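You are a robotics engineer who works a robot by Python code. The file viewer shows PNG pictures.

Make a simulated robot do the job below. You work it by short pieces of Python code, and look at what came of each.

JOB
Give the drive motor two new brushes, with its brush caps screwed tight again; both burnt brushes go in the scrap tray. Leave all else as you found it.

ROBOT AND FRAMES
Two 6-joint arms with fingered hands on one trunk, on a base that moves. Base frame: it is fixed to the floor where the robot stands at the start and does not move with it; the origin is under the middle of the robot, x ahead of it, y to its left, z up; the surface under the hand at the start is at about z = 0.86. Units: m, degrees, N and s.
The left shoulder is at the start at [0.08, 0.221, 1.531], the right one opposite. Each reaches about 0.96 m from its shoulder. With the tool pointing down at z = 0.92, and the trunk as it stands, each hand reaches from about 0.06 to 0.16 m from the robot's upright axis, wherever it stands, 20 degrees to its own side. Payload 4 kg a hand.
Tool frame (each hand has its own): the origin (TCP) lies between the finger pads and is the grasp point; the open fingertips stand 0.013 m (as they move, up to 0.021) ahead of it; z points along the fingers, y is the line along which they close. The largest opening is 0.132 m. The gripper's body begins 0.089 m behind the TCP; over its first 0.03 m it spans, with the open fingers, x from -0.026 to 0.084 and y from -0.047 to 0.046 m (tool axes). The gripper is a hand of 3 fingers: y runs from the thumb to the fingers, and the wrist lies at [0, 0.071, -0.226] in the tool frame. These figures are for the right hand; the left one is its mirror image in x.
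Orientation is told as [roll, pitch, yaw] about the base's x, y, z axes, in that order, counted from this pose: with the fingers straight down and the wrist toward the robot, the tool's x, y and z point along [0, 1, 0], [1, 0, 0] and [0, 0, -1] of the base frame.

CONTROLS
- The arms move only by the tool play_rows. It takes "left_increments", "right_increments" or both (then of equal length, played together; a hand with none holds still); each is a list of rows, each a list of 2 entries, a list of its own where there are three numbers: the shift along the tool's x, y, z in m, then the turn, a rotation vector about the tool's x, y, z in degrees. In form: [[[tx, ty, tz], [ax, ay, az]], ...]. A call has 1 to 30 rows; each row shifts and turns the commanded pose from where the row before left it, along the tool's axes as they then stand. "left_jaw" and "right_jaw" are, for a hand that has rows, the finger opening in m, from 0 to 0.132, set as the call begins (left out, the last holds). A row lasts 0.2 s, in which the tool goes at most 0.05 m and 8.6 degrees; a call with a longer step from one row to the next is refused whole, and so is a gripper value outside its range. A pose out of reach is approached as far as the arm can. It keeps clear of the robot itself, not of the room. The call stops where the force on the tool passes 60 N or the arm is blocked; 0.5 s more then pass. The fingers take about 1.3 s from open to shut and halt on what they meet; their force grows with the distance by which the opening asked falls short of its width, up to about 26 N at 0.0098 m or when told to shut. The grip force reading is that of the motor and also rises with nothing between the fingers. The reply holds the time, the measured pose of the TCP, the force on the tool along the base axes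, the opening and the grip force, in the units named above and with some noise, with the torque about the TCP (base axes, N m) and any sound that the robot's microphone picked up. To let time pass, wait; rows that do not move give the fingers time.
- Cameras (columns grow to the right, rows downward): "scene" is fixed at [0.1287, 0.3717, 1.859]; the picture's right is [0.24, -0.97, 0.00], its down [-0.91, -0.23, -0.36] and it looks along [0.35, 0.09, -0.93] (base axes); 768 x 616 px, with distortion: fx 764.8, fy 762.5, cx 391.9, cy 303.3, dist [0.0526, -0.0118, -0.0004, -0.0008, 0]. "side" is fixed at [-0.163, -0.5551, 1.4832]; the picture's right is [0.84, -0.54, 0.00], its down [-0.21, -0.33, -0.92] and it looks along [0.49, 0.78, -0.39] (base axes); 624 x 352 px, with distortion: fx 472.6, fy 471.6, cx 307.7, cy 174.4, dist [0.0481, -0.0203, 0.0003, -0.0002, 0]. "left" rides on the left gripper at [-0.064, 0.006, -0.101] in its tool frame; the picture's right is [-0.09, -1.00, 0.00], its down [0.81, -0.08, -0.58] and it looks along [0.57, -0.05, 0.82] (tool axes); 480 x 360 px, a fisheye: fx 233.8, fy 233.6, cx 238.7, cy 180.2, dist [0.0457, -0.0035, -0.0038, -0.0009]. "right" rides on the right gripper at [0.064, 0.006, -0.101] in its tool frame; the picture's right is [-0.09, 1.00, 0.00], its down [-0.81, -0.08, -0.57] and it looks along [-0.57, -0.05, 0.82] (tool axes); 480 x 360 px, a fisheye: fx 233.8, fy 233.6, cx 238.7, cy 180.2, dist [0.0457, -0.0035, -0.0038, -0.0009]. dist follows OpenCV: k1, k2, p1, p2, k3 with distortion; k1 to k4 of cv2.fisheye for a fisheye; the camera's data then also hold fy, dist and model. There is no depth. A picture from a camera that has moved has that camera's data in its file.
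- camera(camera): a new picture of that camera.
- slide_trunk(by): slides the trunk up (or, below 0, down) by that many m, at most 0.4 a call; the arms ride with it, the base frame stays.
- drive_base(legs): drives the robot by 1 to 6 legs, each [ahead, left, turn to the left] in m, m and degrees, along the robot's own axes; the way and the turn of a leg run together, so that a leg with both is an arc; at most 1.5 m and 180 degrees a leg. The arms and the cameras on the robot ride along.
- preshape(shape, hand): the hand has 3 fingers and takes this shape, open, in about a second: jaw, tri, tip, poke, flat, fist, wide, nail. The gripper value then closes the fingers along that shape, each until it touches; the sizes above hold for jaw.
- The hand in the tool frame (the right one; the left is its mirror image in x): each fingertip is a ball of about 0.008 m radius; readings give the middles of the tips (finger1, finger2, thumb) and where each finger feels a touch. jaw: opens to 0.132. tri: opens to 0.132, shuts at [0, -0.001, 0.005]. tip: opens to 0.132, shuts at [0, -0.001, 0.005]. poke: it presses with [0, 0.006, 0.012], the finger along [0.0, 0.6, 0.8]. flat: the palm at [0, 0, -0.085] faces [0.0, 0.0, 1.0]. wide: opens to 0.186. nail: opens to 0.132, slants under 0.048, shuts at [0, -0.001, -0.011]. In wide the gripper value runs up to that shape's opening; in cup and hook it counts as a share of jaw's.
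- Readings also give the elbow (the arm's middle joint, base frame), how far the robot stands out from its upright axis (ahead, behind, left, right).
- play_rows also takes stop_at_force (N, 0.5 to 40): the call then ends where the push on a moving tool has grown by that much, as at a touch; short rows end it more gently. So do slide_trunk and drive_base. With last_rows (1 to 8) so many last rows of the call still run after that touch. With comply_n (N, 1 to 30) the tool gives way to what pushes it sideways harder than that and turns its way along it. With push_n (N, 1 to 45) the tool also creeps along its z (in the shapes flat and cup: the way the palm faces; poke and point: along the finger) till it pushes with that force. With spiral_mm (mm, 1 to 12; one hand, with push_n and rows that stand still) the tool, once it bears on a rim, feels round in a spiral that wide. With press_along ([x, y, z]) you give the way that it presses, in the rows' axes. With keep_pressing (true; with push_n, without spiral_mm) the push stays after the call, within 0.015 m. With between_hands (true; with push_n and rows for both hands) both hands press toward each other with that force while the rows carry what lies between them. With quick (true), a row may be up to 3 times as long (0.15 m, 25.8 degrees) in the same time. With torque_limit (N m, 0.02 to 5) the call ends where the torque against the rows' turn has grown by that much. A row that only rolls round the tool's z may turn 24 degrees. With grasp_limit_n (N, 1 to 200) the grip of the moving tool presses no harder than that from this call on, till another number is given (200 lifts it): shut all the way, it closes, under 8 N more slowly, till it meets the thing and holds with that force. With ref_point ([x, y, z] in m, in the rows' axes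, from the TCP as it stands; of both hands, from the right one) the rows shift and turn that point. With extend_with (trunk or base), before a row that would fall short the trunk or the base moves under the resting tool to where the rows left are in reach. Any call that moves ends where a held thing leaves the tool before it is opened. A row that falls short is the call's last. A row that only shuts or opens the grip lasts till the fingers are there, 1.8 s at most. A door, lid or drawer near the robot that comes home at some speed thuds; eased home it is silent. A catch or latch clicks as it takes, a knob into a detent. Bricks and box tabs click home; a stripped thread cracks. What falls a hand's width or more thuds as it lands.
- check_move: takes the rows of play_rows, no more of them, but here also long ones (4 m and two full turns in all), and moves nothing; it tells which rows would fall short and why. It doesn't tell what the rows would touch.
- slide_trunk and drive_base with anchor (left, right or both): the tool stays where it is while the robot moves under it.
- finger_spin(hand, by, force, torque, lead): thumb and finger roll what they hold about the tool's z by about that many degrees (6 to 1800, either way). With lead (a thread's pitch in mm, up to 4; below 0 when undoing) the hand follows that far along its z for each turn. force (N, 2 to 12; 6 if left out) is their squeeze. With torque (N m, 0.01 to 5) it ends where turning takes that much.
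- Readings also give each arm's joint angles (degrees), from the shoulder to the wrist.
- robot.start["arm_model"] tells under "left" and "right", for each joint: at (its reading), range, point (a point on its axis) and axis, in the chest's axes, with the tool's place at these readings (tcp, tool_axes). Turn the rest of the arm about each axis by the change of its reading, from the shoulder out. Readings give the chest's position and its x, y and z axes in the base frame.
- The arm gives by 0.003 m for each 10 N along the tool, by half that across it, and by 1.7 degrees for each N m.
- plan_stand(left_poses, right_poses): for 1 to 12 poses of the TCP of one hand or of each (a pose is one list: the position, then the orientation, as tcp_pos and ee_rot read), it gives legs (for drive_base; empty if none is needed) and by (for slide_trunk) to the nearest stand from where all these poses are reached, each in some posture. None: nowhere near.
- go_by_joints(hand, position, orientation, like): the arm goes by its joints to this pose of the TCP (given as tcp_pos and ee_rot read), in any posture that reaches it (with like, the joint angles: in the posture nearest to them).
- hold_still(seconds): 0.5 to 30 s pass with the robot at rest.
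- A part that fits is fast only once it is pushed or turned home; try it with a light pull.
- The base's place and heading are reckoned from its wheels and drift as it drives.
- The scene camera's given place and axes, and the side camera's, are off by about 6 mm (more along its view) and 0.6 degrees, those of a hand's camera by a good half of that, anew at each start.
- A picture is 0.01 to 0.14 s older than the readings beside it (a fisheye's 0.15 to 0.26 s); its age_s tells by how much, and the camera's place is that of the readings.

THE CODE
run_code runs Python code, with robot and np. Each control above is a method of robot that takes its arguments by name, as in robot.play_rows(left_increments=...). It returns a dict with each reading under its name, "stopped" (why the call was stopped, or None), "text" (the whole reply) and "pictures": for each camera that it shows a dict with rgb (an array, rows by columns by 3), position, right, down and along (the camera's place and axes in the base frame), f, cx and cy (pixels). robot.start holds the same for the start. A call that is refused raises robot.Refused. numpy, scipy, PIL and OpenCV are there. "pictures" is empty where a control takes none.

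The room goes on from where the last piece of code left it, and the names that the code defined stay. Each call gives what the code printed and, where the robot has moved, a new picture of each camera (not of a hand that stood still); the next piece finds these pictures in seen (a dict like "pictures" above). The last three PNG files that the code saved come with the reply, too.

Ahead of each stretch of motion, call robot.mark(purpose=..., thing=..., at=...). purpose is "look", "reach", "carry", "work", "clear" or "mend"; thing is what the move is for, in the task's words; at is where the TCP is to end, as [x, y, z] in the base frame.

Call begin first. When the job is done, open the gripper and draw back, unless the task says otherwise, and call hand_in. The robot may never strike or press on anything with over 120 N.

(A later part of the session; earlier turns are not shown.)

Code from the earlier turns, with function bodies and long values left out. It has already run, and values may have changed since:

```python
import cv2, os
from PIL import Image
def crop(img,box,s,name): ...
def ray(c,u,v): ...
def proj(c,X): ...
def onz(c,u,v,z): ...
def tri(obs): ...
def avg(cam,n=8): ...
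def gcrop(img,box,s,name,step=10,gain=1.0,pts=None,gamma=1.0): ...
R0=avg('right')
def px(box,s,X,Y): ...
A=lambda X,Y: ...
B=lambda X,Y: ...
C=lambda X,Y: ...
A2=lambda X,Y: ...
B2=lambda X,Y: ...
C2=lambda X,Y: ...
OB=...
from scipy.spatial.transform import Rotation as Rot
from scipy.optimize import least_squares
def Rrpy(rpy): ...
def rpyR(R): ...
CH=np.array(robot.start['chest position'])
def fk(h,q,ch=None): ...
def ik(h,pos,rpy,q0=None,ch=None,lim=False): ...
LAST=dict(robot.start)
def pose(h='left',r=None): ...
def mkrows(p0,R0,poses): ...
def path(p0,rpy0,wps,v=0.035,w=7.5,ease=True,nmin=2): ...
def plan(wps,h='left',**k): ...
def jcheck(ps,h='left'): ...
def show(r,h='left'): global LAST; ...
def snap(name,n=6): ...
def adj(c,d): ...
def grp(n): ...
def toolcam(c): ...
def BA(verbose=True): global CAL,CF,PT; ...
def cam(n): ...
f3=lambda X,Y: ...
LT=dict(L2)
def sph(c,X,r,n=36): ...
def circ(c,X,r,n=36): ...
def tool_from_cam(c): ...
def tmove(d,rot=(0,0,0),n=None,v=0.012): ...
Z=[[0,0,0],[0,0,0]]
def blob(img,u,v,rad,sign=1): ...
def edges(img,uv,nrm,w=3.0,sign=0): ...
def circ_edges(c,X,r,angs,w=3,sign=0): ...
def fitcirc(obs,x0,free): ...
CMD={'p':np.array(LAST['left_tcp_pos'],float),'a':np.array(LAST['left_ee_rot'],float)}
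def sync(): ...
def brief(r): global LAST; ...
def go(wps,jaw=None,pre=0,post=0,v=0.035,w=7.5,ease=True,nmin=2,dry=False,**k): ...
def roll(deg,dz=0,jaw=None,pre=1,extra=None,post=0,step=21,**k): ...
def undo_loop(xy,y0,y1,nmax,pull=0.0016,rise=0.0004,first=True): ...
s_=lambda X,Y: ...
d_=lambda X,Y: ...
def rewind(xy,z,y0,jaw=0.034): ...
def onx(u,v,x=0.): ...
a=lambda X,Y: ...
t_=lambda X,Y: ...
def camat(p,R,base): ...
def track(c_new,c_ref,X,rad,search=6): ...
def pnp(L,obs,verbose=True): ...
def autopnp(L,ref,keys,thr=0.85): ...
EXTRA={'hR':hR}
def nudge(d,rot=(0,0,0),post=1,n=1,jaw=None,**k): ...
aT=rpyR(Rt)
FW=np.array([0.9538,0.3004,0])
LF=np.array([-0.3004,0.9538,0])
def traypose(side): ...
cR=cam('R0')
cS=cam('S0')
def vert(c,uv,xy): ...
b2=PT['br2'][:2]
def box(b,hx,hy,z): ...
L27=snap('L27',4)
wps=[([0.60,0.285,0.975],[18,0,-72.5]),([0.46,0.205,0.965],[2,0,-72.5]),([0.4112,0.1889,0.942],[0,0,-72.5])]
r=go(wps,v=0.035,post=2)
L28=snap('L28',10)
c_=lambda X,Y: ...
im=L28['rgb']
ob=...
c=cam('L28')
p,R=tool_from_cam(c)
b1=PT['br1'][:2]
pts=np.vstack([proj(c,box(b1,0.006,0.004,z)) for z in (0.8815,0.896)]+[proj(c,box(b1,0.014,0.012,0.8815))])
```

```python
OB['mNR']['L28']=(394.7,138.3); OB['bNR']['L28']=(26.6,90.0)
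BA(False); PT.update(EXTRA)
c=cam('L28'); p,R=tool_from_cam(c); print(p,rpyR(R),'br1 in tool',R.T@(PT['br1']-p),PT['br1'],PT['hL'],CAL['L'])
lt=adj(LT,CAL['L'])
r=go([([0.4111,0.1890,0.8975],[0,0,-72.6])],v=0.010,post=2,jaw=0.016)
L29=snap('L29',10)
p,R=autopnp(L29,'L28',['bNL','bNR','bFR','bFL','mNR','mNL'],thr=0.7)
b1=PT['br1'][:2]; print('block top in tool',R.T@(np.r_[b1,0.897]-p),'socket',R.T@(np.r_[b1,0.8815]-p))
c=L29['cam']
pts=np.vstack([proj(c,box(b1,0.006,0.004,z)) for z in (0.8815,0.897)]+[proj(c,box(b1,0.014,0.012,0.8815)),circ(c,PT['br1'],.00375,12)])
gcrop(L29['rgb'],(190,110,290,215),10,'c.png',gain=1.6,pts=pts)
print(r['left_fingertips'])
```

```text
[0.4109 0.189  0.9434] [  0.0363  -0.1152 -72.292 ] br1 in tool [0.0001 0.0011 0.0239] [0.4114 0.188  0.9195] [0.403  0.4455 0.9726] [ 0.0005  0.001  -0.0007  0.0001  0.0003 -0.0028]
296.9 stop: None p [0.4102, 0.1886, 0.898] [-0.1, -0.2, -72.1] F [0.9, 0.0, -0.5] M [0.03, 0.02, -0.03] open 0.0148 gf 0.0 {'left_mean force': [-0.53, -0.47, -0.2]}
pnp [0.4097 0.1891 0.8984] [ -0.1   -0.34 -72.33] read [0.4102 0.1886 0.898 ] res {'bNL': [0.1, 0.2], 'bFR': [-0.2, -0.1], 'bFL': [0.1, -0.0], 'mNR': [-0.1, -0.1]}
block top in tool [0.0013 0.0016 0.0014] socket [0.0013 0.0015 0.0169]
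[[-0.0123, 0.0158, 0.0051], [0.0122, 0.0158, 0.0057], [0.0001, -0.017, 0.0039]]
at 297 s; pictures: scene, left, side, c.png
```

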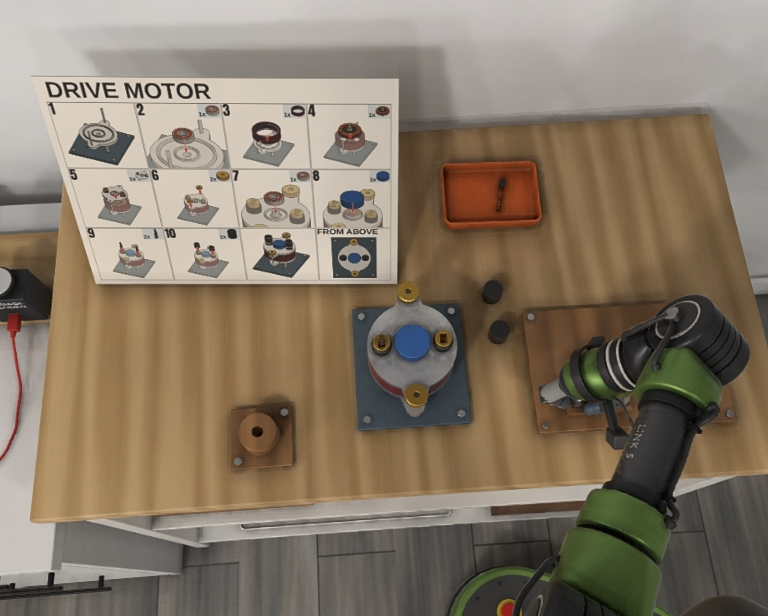

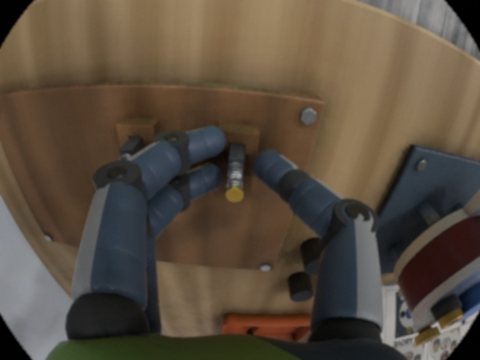

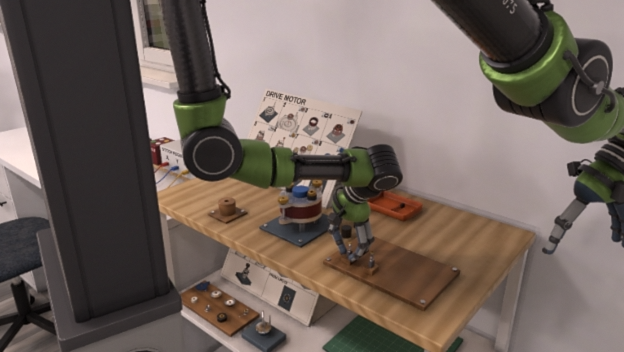

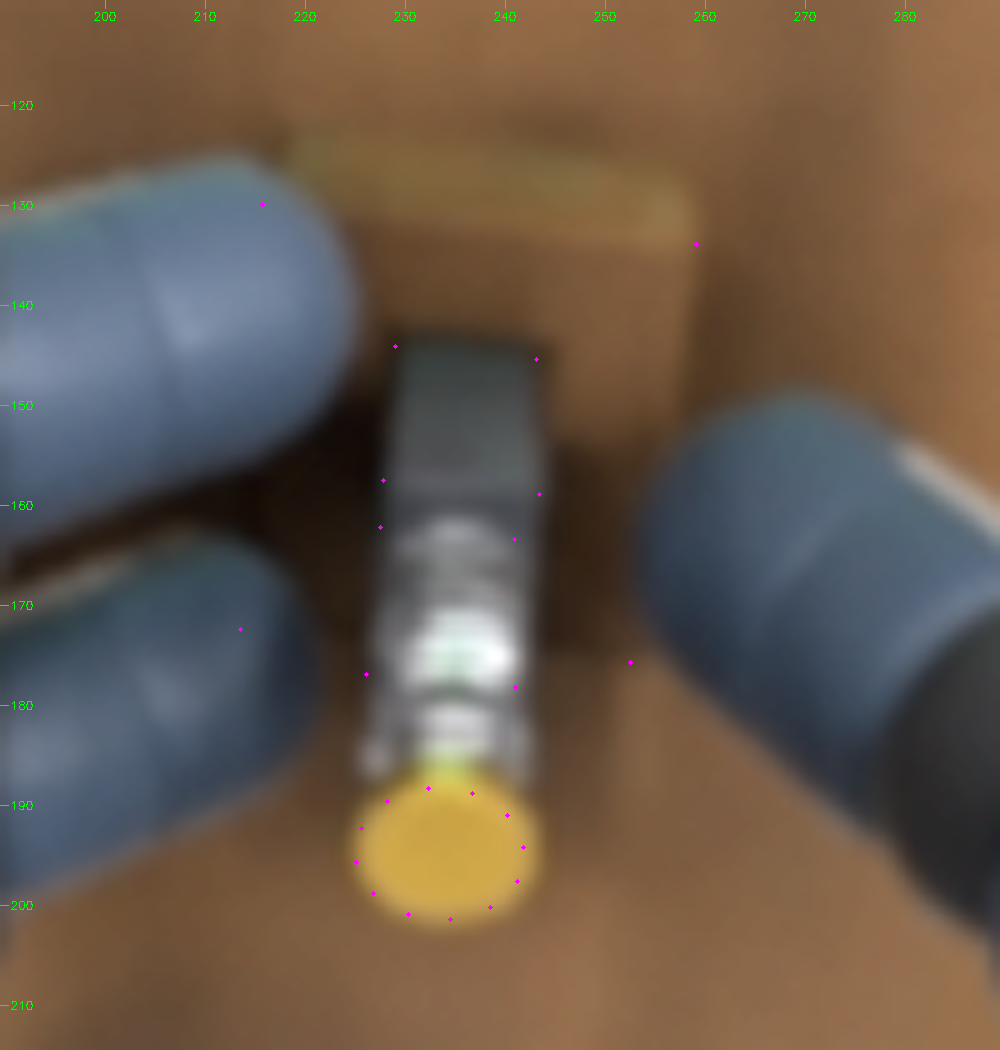

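```python
r=nudge([0.0007,0,0.0012],post=1)
r=brief(robot.play_rows(left_increments=[Z,Z,Z],left_jaw=0.0,grasp_limit_n=4)); print(r['left_fingertips'])
L30=snap('L30',10)
p,R=autopnp(L30,'L28',['bNL','bNR','bFR','bFL','mNR','mNL'],thr=0.7)
print('block top in tool',R.T@(np.r_[b1,0.897]-p),'socket',R.T@(np.r_[b1,0.8815]-p))
c=L30['cam']
pts=np.vstack([proj(c,box(b1,0.006,0.004,z)) for z in (0.8815,0.897)]+[proj(c,box(b1,0.014,0.012,0.8815)),circ(c,PT['br1'],.00375,12)])
gcrop(L30['rgb'],(190,110,290,215),10,'c.png',gain=1.8,pts=pts)
```

```text
297.8 stop: None p [0.4107, 0.1885, 0.8973] [-0.1, -0.2, -72.1] F [-0.7, -0.4, 0.0] M [-0.02, -0.03, -0.02] open 0.0148 gf 0.1 {}
299.0 stop: None p [0.4114, 0.1882, 0.8973] [-0.1, -0.3, -72.1] F [0.3, -1.2, 1.2] M [-0.05, 0.02, -0.02] open 0.0066 gf 3.9 {'left_mean force': [0.19, -0.97, 0.83], 'left_touch': [[-0.0101, 0.0124, 0.0141], [0.0113, 0.0124, 0.0142], [-0.0012, -0.0125, 0.014]]}
[[-0.0118, 0.0127, 0.0063], [0.012, 0.013, 0.0048], [-0.0002, -0.0117, 0.0039]]
pnp [0.4103 0.1882 0.8968] [ -0.09  -0.45 -72.41] read [0.4114 0.1882 0.8973] res {'bNL': [0.1, -0.1], 'bFR': [-0.1, 0.1], 'bFL': [0.1, -0.1], 'mNR': [-0.2, 0.2]}
block top in tool [ 0.001   0.0005 -0.0002] socket [0.001  0.0004 0.0153]
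at 299 s; pictures: scene, left, side, c.png
```

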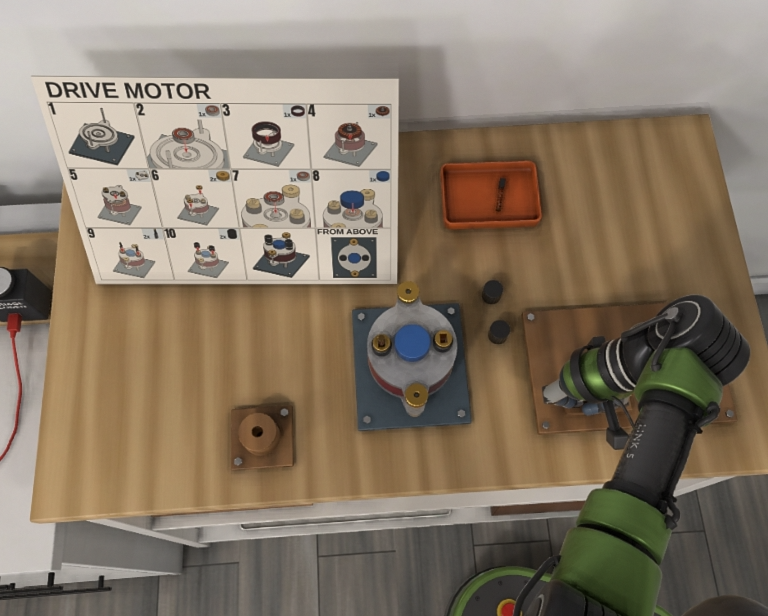

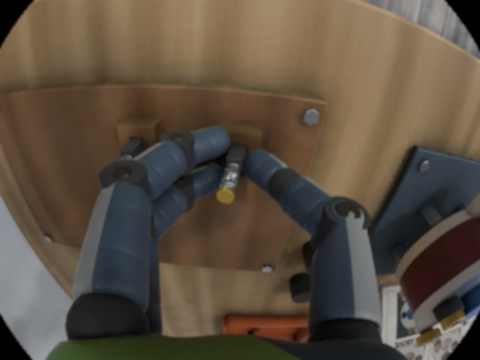

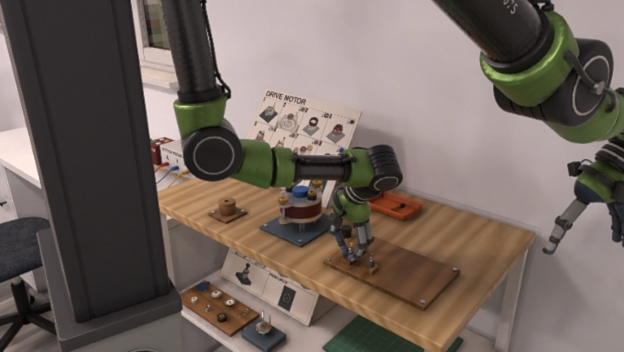

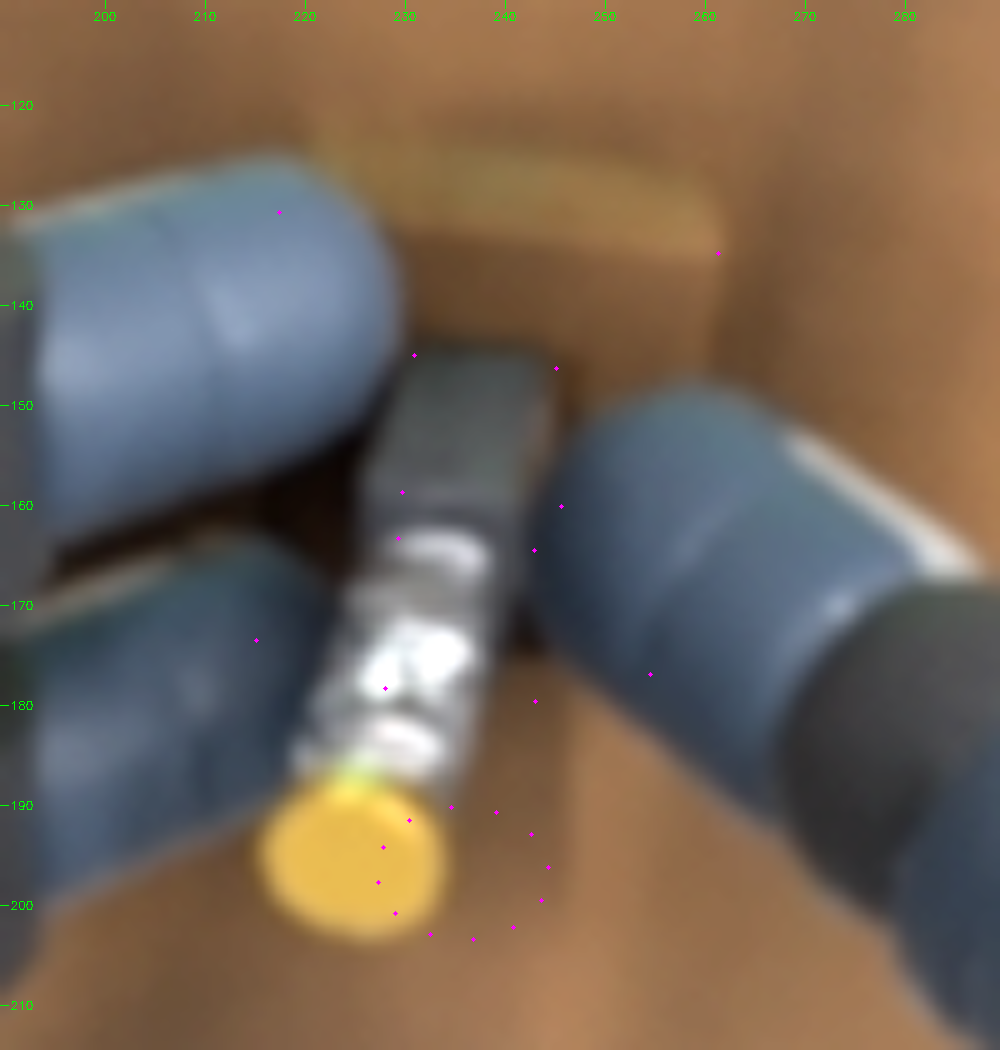

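```python
robot.mark(purpose='mend',thing='first new brush',at=[0.411,0.189,0.899])
rows=[Z,[[0.0006,-0.0008,-0.0019],[0,0,0]],Z]
r=brief(robot.play_rows(left_increments=rows,left_jaw=0.013)); CMD['p']=CMD['p']+Rrpy(CMD['a'])@np.array([0.0006,-0.0008,-0.0019])
L31=snap('L31',10)
def brushview(L,b,name):
    p,R=autopnp(L,'L28',['bNL','bNR','bFR','bFL','mNR','mNL'],thr=0.7); c=L['cam']
    print('block top in tool',R.T@(np.r_[b[:2],0.897]-p),'socket',R.T@(np.r_[b[:2],0.8815]-p))
    pts=np.vstack([proj(c,box(b[:2],0.006,0.004,z)) for z in (0.8815,0.897)]+[proj(c,box(b[:2],0.014,0.012,0.8815)),circ(c,b,.00375,12)])
    gcrop(L['rgb'],(190,110,290,215),10,name,gain=1.8,pts=pts)
brushview(L31,PT['br1'],'c.png'); print(r['left_fingertips'])
```

```text
300.2 stop: None p [0.413, 0.1914, 0.8985] [-0.1, -0.2, -72.1] F [-0.4, -0.2, 0.9] M [0.0, -0.04, 0.01] open 0.0131 gf 0.0 {}
pnp [0.4102 0.1887 0.8969] [ -0.16  -0.35 -72.31] read [0.413  0.1914 0.8985] res {'bNL': [0.1, 0.3], 'bFR': [-0.2, -0.1], 'bFL': [-0.1, 0.0], 'mNR': [-0.0, -0.4]}
block top in tool [ 0.0009  0.0011 -0.0001] socket [0.001  0.001  0.0154]
[[-0.0117, 0.0144, 0.0048], [0.0117, 0.0149, 0.0052], [0.0004, -0.0149, 0.0041]]
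at 300 s; pictures: scene, left, side, c.png
```

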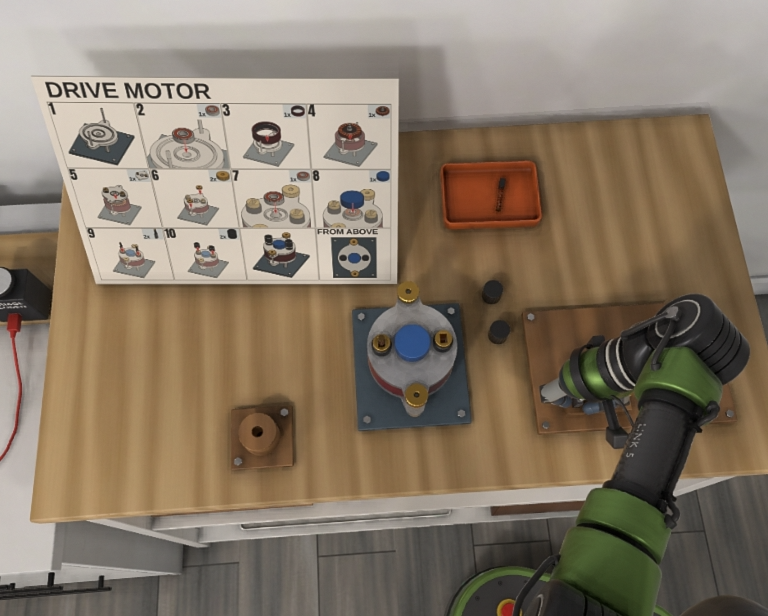

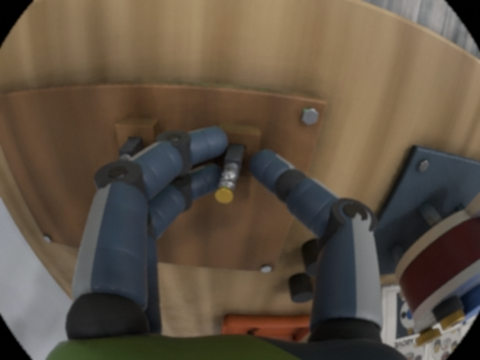

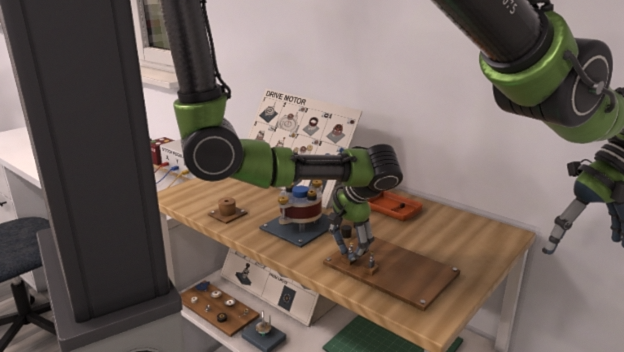

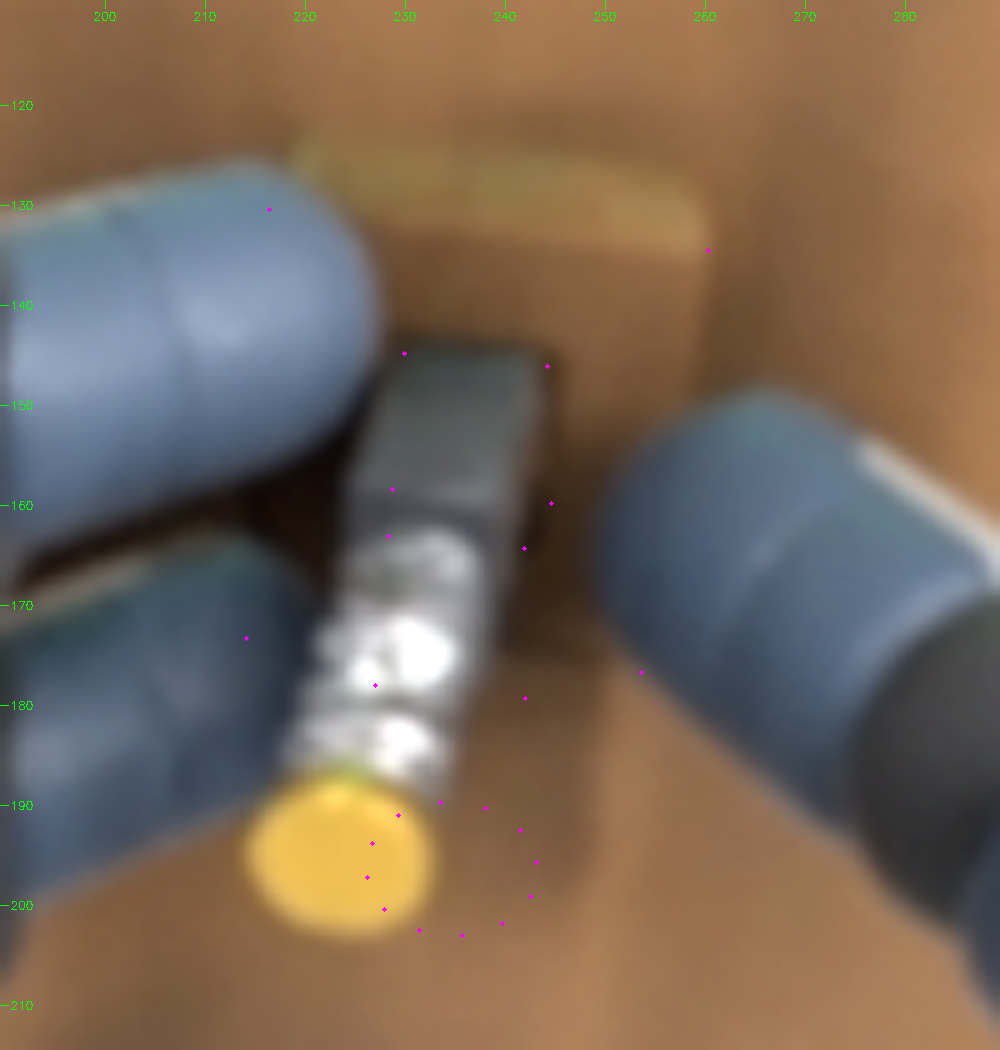

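```python
r=brief(robot.hold_still(seconds=0.6))
L32=snap('L32',10); brushview(L32,PT['br1'],'c.png'); print(r['left_fingertips'])
```

```text
300.8 stop: None p [0.413, 0.1914, 0.8986] [-0.1, -0.2, -72.1] F [-0.6, 0.2, -0.6] M [-0.04, 0.0, 0.02] open 0.0131 gf 0.1 {'left_mean force': [-0.22, -0.11, 0.12]}
pnp [0.4109 0.1888 0.8981] [ -0.14  -0.37 -72.3 ] read [0.413  0.1914 0.8986] res {'bNL': [0.1, 0.3], 'bFR': [-0.2, -0.1], 'bFL': [-0.1, 0.0], 'mNR': [-0.0, -0.3]}
block top in tool [0.0002 0.0009 0.0011] socket [0.0003 0.0008 0.0166]
[[-0.0117, 0.0144, 0.0048], [0.0117, 0.0149, 0.0052], [0.0004, -0.0149, 0.0041]]
at 301 s; pictures: scene, side, c.png
```

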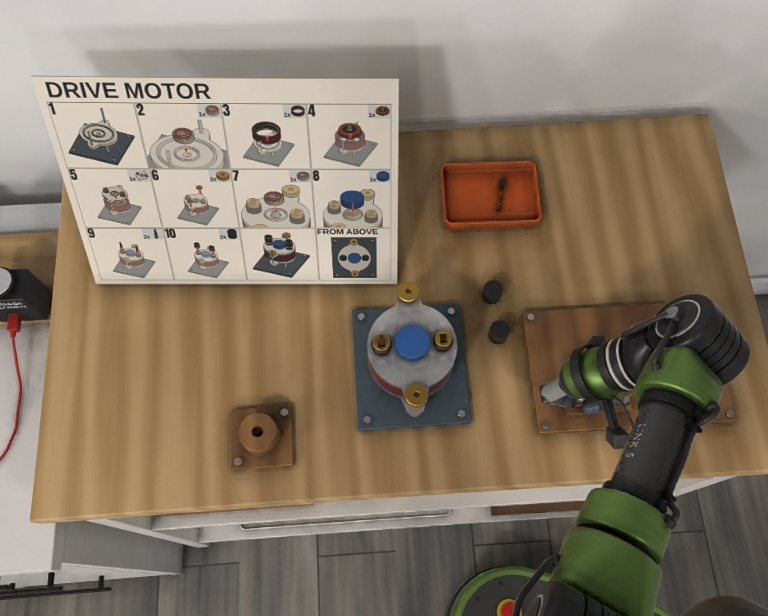

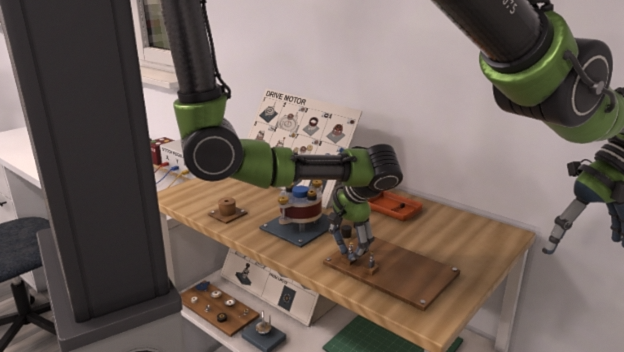

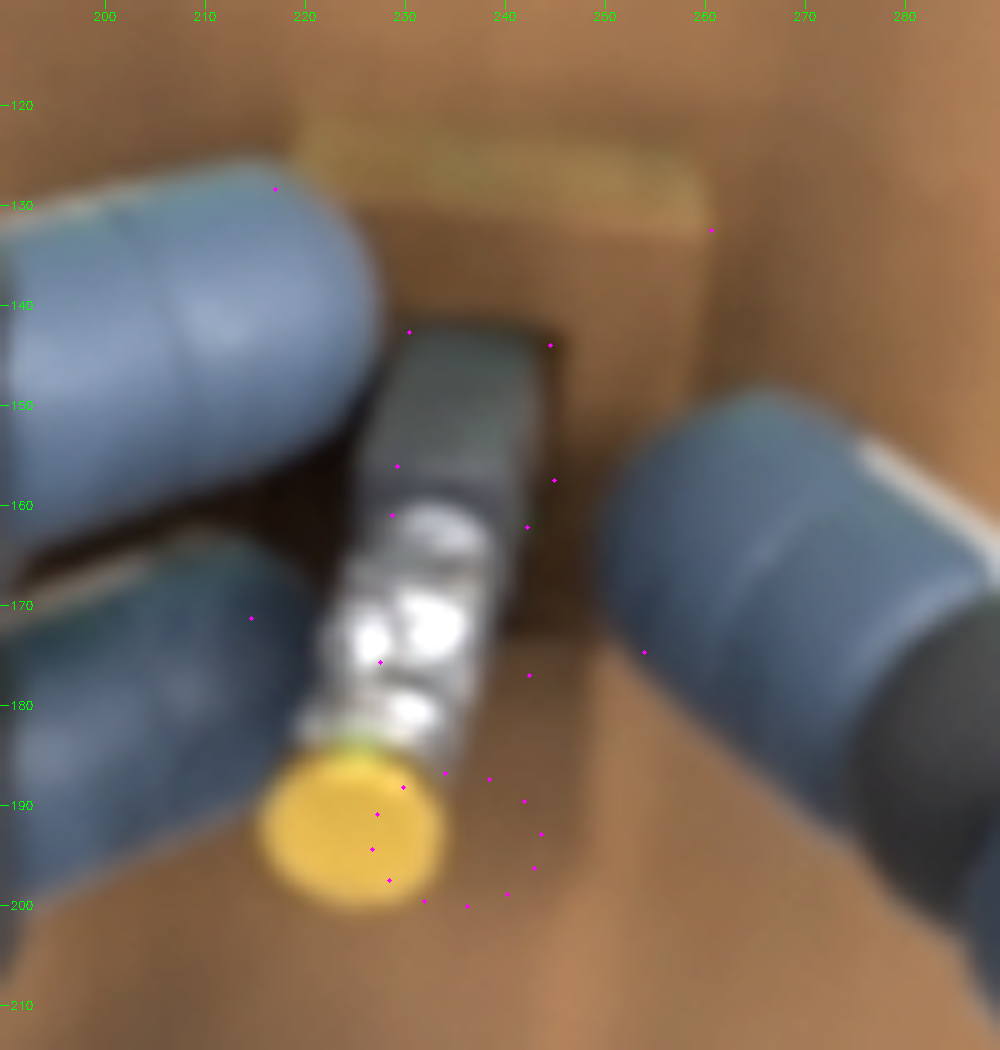

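```python
robot.mark(purpose='reach',thing='first new brush',at=[0.411,0.189,0.899])
r=nudge([0.0,-0.0004,-0.0003],post=1)
r=brief(robot.play_rows(left_increments=[Z,Z,Z,Z],left_jaw=0.0,grasp_limit_n=4)); print(r['left_fingertips'])
L33=snap('L33',10); brushview(L33,PT['br1'],'c.png')
```

```text
301.2 stop: None p [0.413, 0.1913, 0.8986] [-0.1, -0.2, -72.1] F [0.2, 0.4, -0.6] M [0.02, 0.04, 0.02] open 0.0131 gf 0.0 {}
302.8 stop: None p [0.4129, 0.1915, 0.8986] [-0.1, -0.2, -72.1] F [0.2, 0.7, 0.4] M [-0.04, -0.01, -0.04] open 0.0028 gf 2.8 {'left_mean force': [-0.09, -0.18, 0.27], 'left_touch': [[-0.0051, 0.0062, 0.0051], [0.0071, 0.0054, 0.0035], [0.0001, -0.0021, 0.0051]]}
[[-0.0118, 0.0096, 0.0046], [0.012, 0.0105, 0.0056], [0.001, -0.0088, 0.0041]]
pnp [0.4108 0.1891 0.8979] [ -0.08  -0.37 -72.35] read [0.4129 0.1915 0.8986] res {'bNL': [0.1, 0.0], 'bFR': [-0.2, -0.0], 'bFL': [0.0, 0.0], 'mNR': [-0.1, -0.0]}
block top in tool [0.0002 0.0012 0.0009] socket [0.0003 0.0011 0.0164]
at 303 s; pictures: scene, left, side, c.png
```

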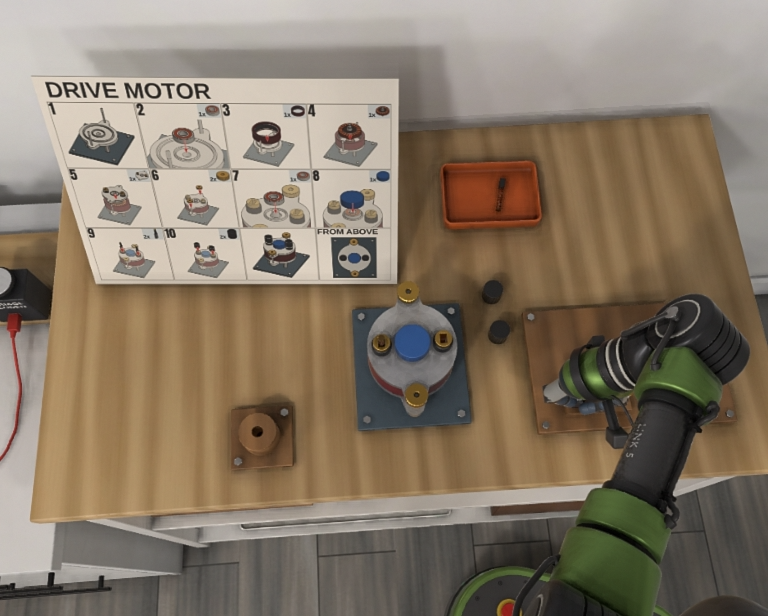

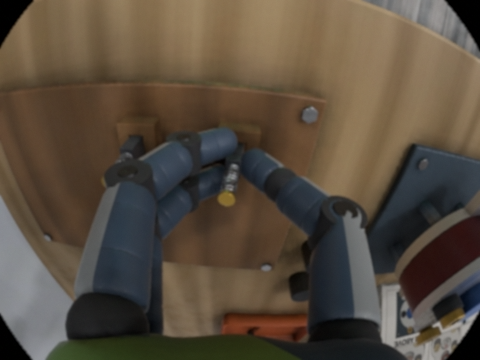

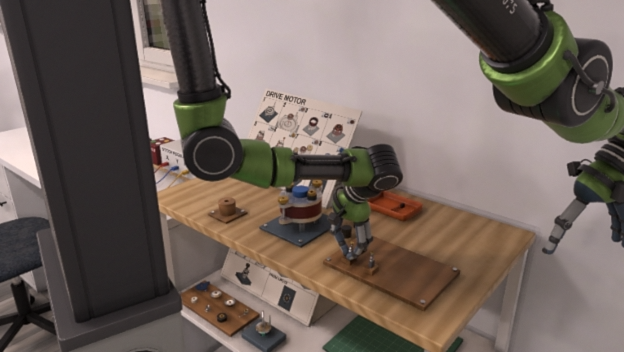

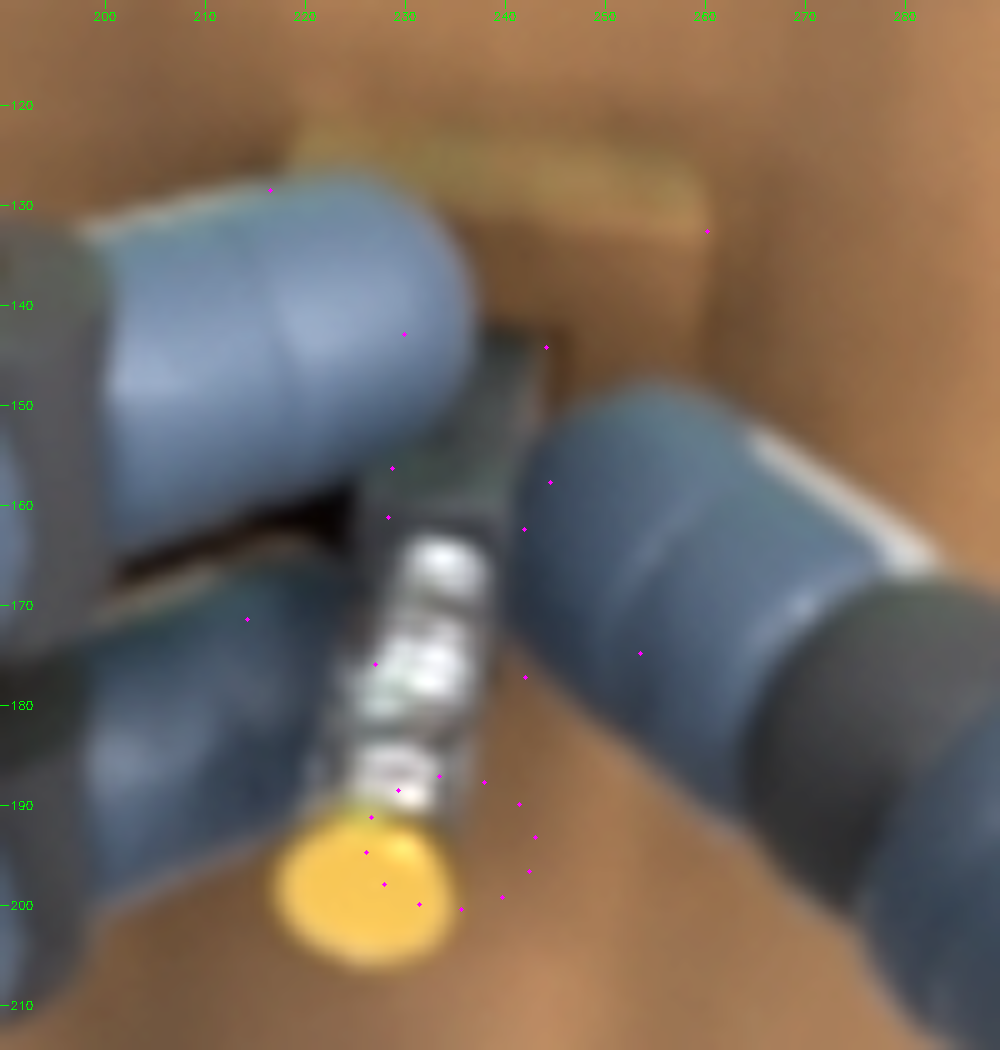

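```python
robot.mark(purpose='carry',thing='first new brush',at=[0.426,0.373,0.99])
r=brief(robot.play_rows(left_increments=[[[0,0,-0.002],[0,0,0]]]*2+[[[0,0,-0.004],[0,0,0]]]*6+[Z],stop_at_force=5))
if r['stopped']: sync()
else: CMD['p'][2]+=0.028
print(r['left_fingertips'])
L34=snap('L34',16)
gcrop(L34['rgb'],(205,115,265,215),11,'a.png',gain=2.0,step=5)
gcrop(L33['rgb'],(205,115,265,215),11,'b.png',gain=2.0,step=5)
D=avg('side',12); gcrop(D['rgb'],(325,220,385,275),16,'c.png',gain=1.7)
```

```text
304.9 stop: None p [0.4103, 0.1906, 0.9264] [-0.1, -0.2, -72.1] F [0.3, 0.2, 0.4] M [0.03, 0.0, 0.02] open 0.0028 gf 3.4 {'left_touch': [[-0.0047, 0.0074, 0.0056], [0.0074, 0.0058, 0.0053], [-0.0005, -0.0021, 0.0037]]}
[[-0.0118, 0.0096, 0.0046], [0.0115, 0.0104, 0.0051], [0.001, -0.0088, 0.0041]]
at 305 s; pictures: scene, left, side, a.png, b.png, c.png
```

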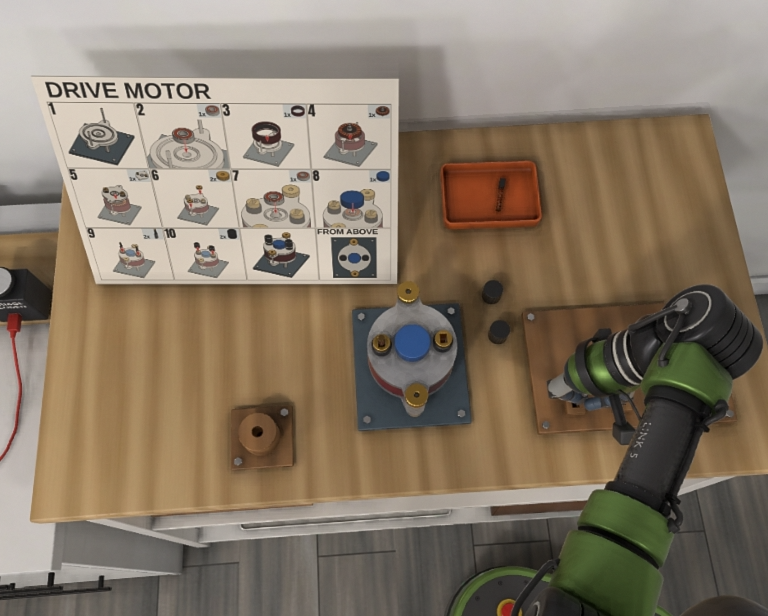

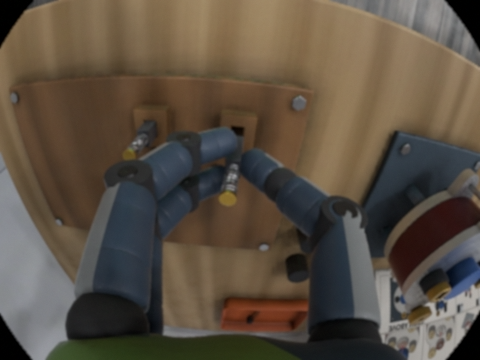

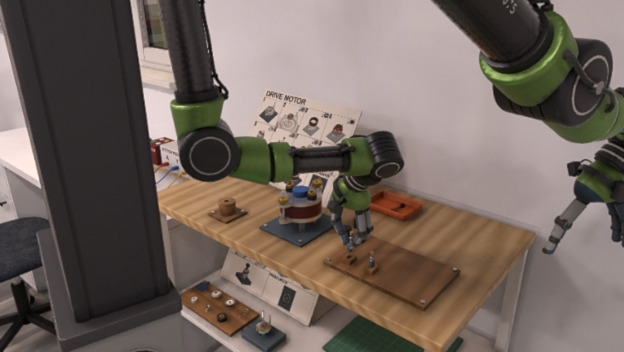

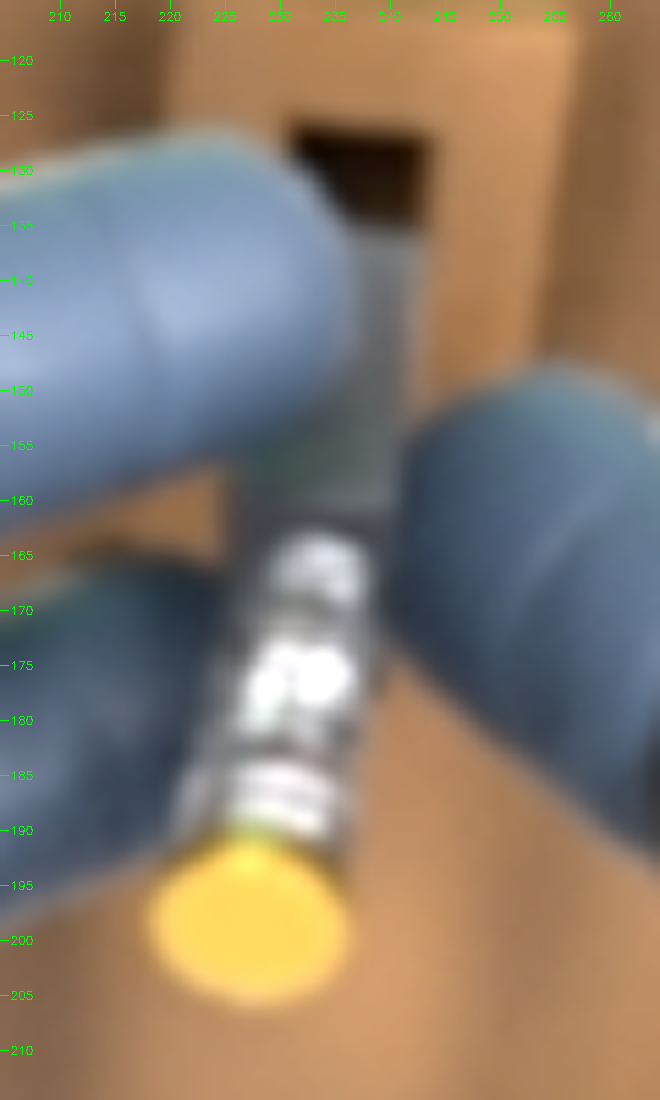

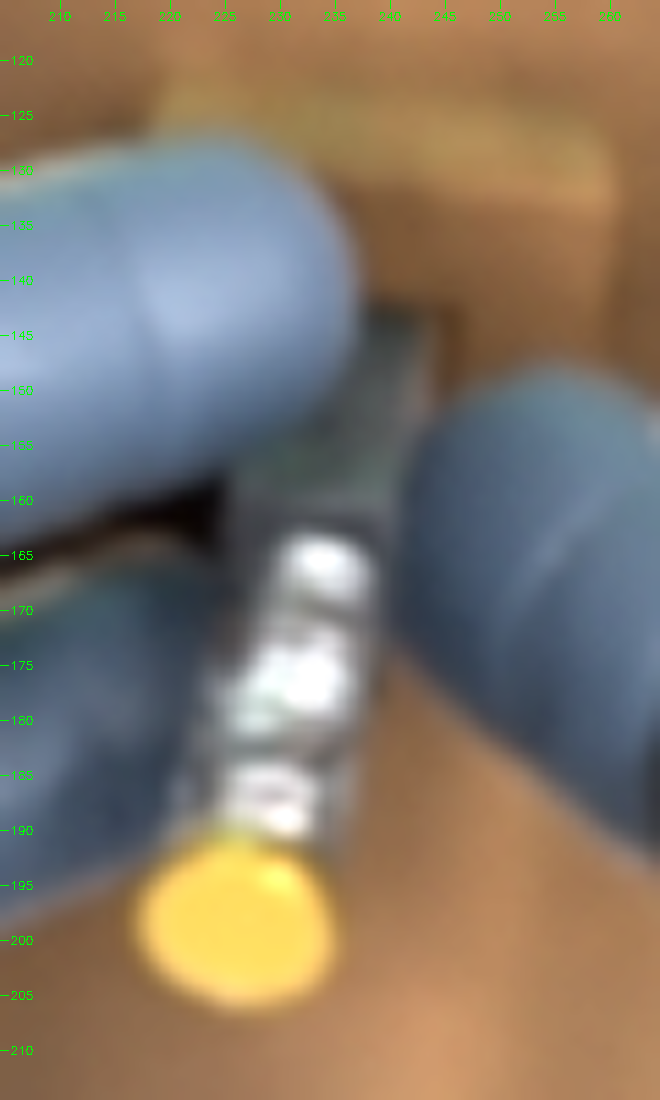

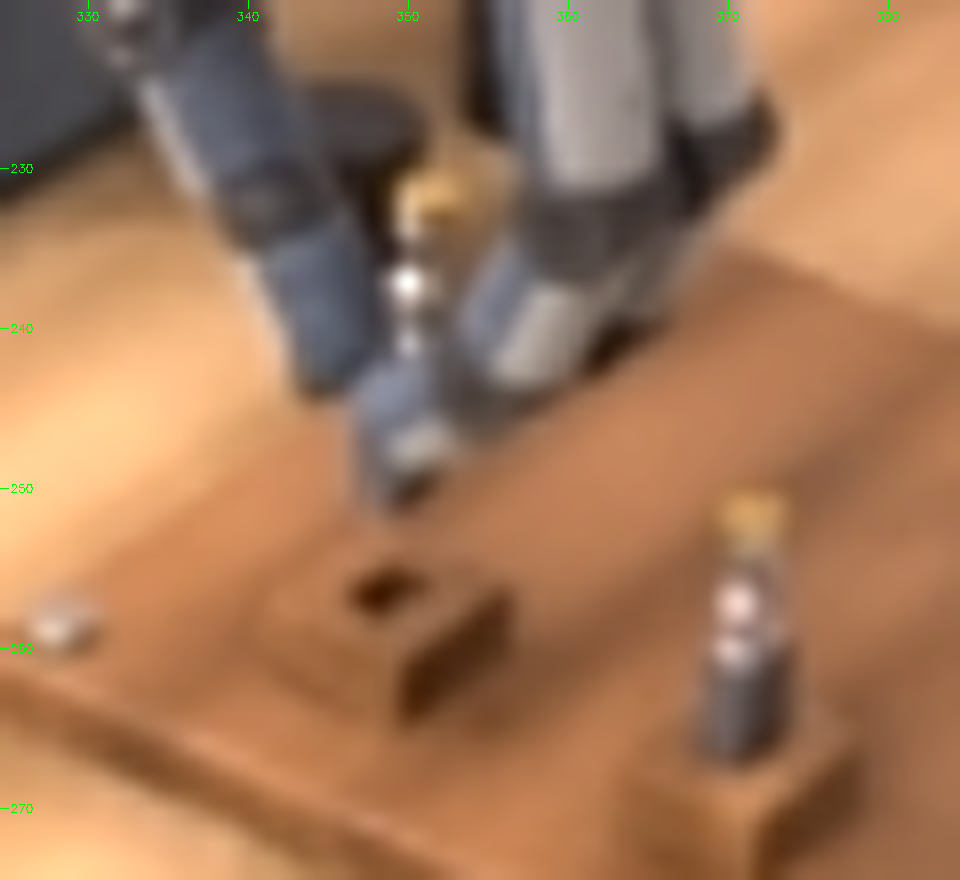

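```python
lt=adj(LT,CAL['L'])
HX,HY,HS,LB=0.006,0.004,0.0225,0.0272
def bpts(x):
    Rb=Rot.from_rotvec(np.radians(x[3:6])).as_matrix(); lb=x[6] if len(x)>6 else LB
    P_={'disc':[0,0,-HS],'TL':[-HX,HY,0],'TR':[-HX,-HY,0],'BR':[-HX,-HY,lb],'BL':[-HX,HY,lb],'FR':[HX,-HY,0],'FL':[HX,HY,0],'foot':[0,0,lb]}
    return {k:x[:3]+Rb@np.array(v) for k,v in P_.items()},Rb
def disc_center(img,u,v,rad=13):
    g=img.astype(float); y=np.minimum(g[:,:,0],g[:,:,1]*1.25)-g[:,:,2]*1.0
    yy,xx=np.mgrid[:g.shape[0],:g.shape[1]]; m=np.hypot(xx-u,yy-v)<rad
    hi=np.percentile(y[np.hypot(xx-u,yy-v)<4],50); lo=np.percentile(y[m&(np.hypot(xx-u,yy-v)>rad-2)],85)
    w=np.clip((y-lo)/(hi-lo)*2-.5,0,1)*m; return (w*xx).sum()/w.sum(),(w*yy).sum()/w.sum()
def fitbrush(obs,z0,sz=0.0004,extra=None):
    def f(x):
        P_,Rb=bpts(x); res=[(proj(lt,P_[k])[0]-np.array(v[:2]))/v[2] for k,v in obs.items()]
        return np.concatenate(res+[[(x[2]-z0)/sz,(x[6]-LB)/0.0007,x[5]/2.5]])
    s=least_squares(f,np.r_[0,0,z0,0,0,0,LB],x_scale=[1e-3]*3+[1]*3+[1e-3]); sd=np.sqrt(np.diag(np.linalg.inv(s.jac.T@s.jac)))
    print('x',s.x,'\nsd',sd,'\nres',np.round(s.fun,1),'foot',bpts(s.x)[0]['foot']); return s.x
e=lambda X,Y,sg:(*px((205,115),11,X,Y),sg); e10=lambda X,Y,sg:(*px((190,110),10,X,Y),sg)
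print(disc_center(L29['rgb'],234,194.5),e10(447,851,0),disc_center(L34['rgb'],227,198.3),e(250,922,0))
print('upright check'); x29=fitbrush({'disc':e10(447,851,.25),'TL':e10(388,481,.5),'TR':e10(545,496,.5)},0.0014)
x34=fitbrush({'disc':e(250,922,.25),'TL':e(226,492,.6),'TR':e(393,508,.5),'BR':e(425,238,.3)},0.0004)
P_,Rb=bpts(x34); gcrop(L34['rgb'],(205,115,265,215),11,'a.png',gain=2.0,step=5,pts=proj(lt,np.array(list(P_.values()))))
g=L34['rgb'].astype(float).mean(2); Image.fromarray(cv2.resize(np.clip((g[125:180,215:255]-15)*4,0,255).astype(np.uint8),None,fx=18,fy=18,interpolation=cv2.INTER_CUBIC)).save('b.png')
```

```text
(np.float64(234.25611046716722), np.float64(194.35407952426547)) (234.2, 194.6, 0) (np.float64(227.46958923483484), np.float64(198.41572131673223)) (227.22727272727272, 198.3181818181818, 0)
upright check
x [0.0014 0.0013 0.0014 0.2971 1.0144 0.2488 0.0272] 
sd [0.0003 0.0003 0.0004 0.7618 0.7858 2.0267 0.0007] 
res [-0.   0.   0.1  0.1 -0.1 -0.1 -0.   0.   0.1] foot [0.0019 0.0012 0.0286]
x [ 0.0016  0.003   0.0005  3.4522 -2.8116 -0.424   0.0274] 
sd [0.0003 0.0001 0.0004 0.3777 0.5693 1.8193 0.0006] 
res [ 0.   0.2 -0.6 -0.5  0.4 -0.1  0.   0.2  0.1  0.3 -0.2] foot [0.0003 0.0014 0.0278]
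at 305 s; pictures: a.png, b.png
```

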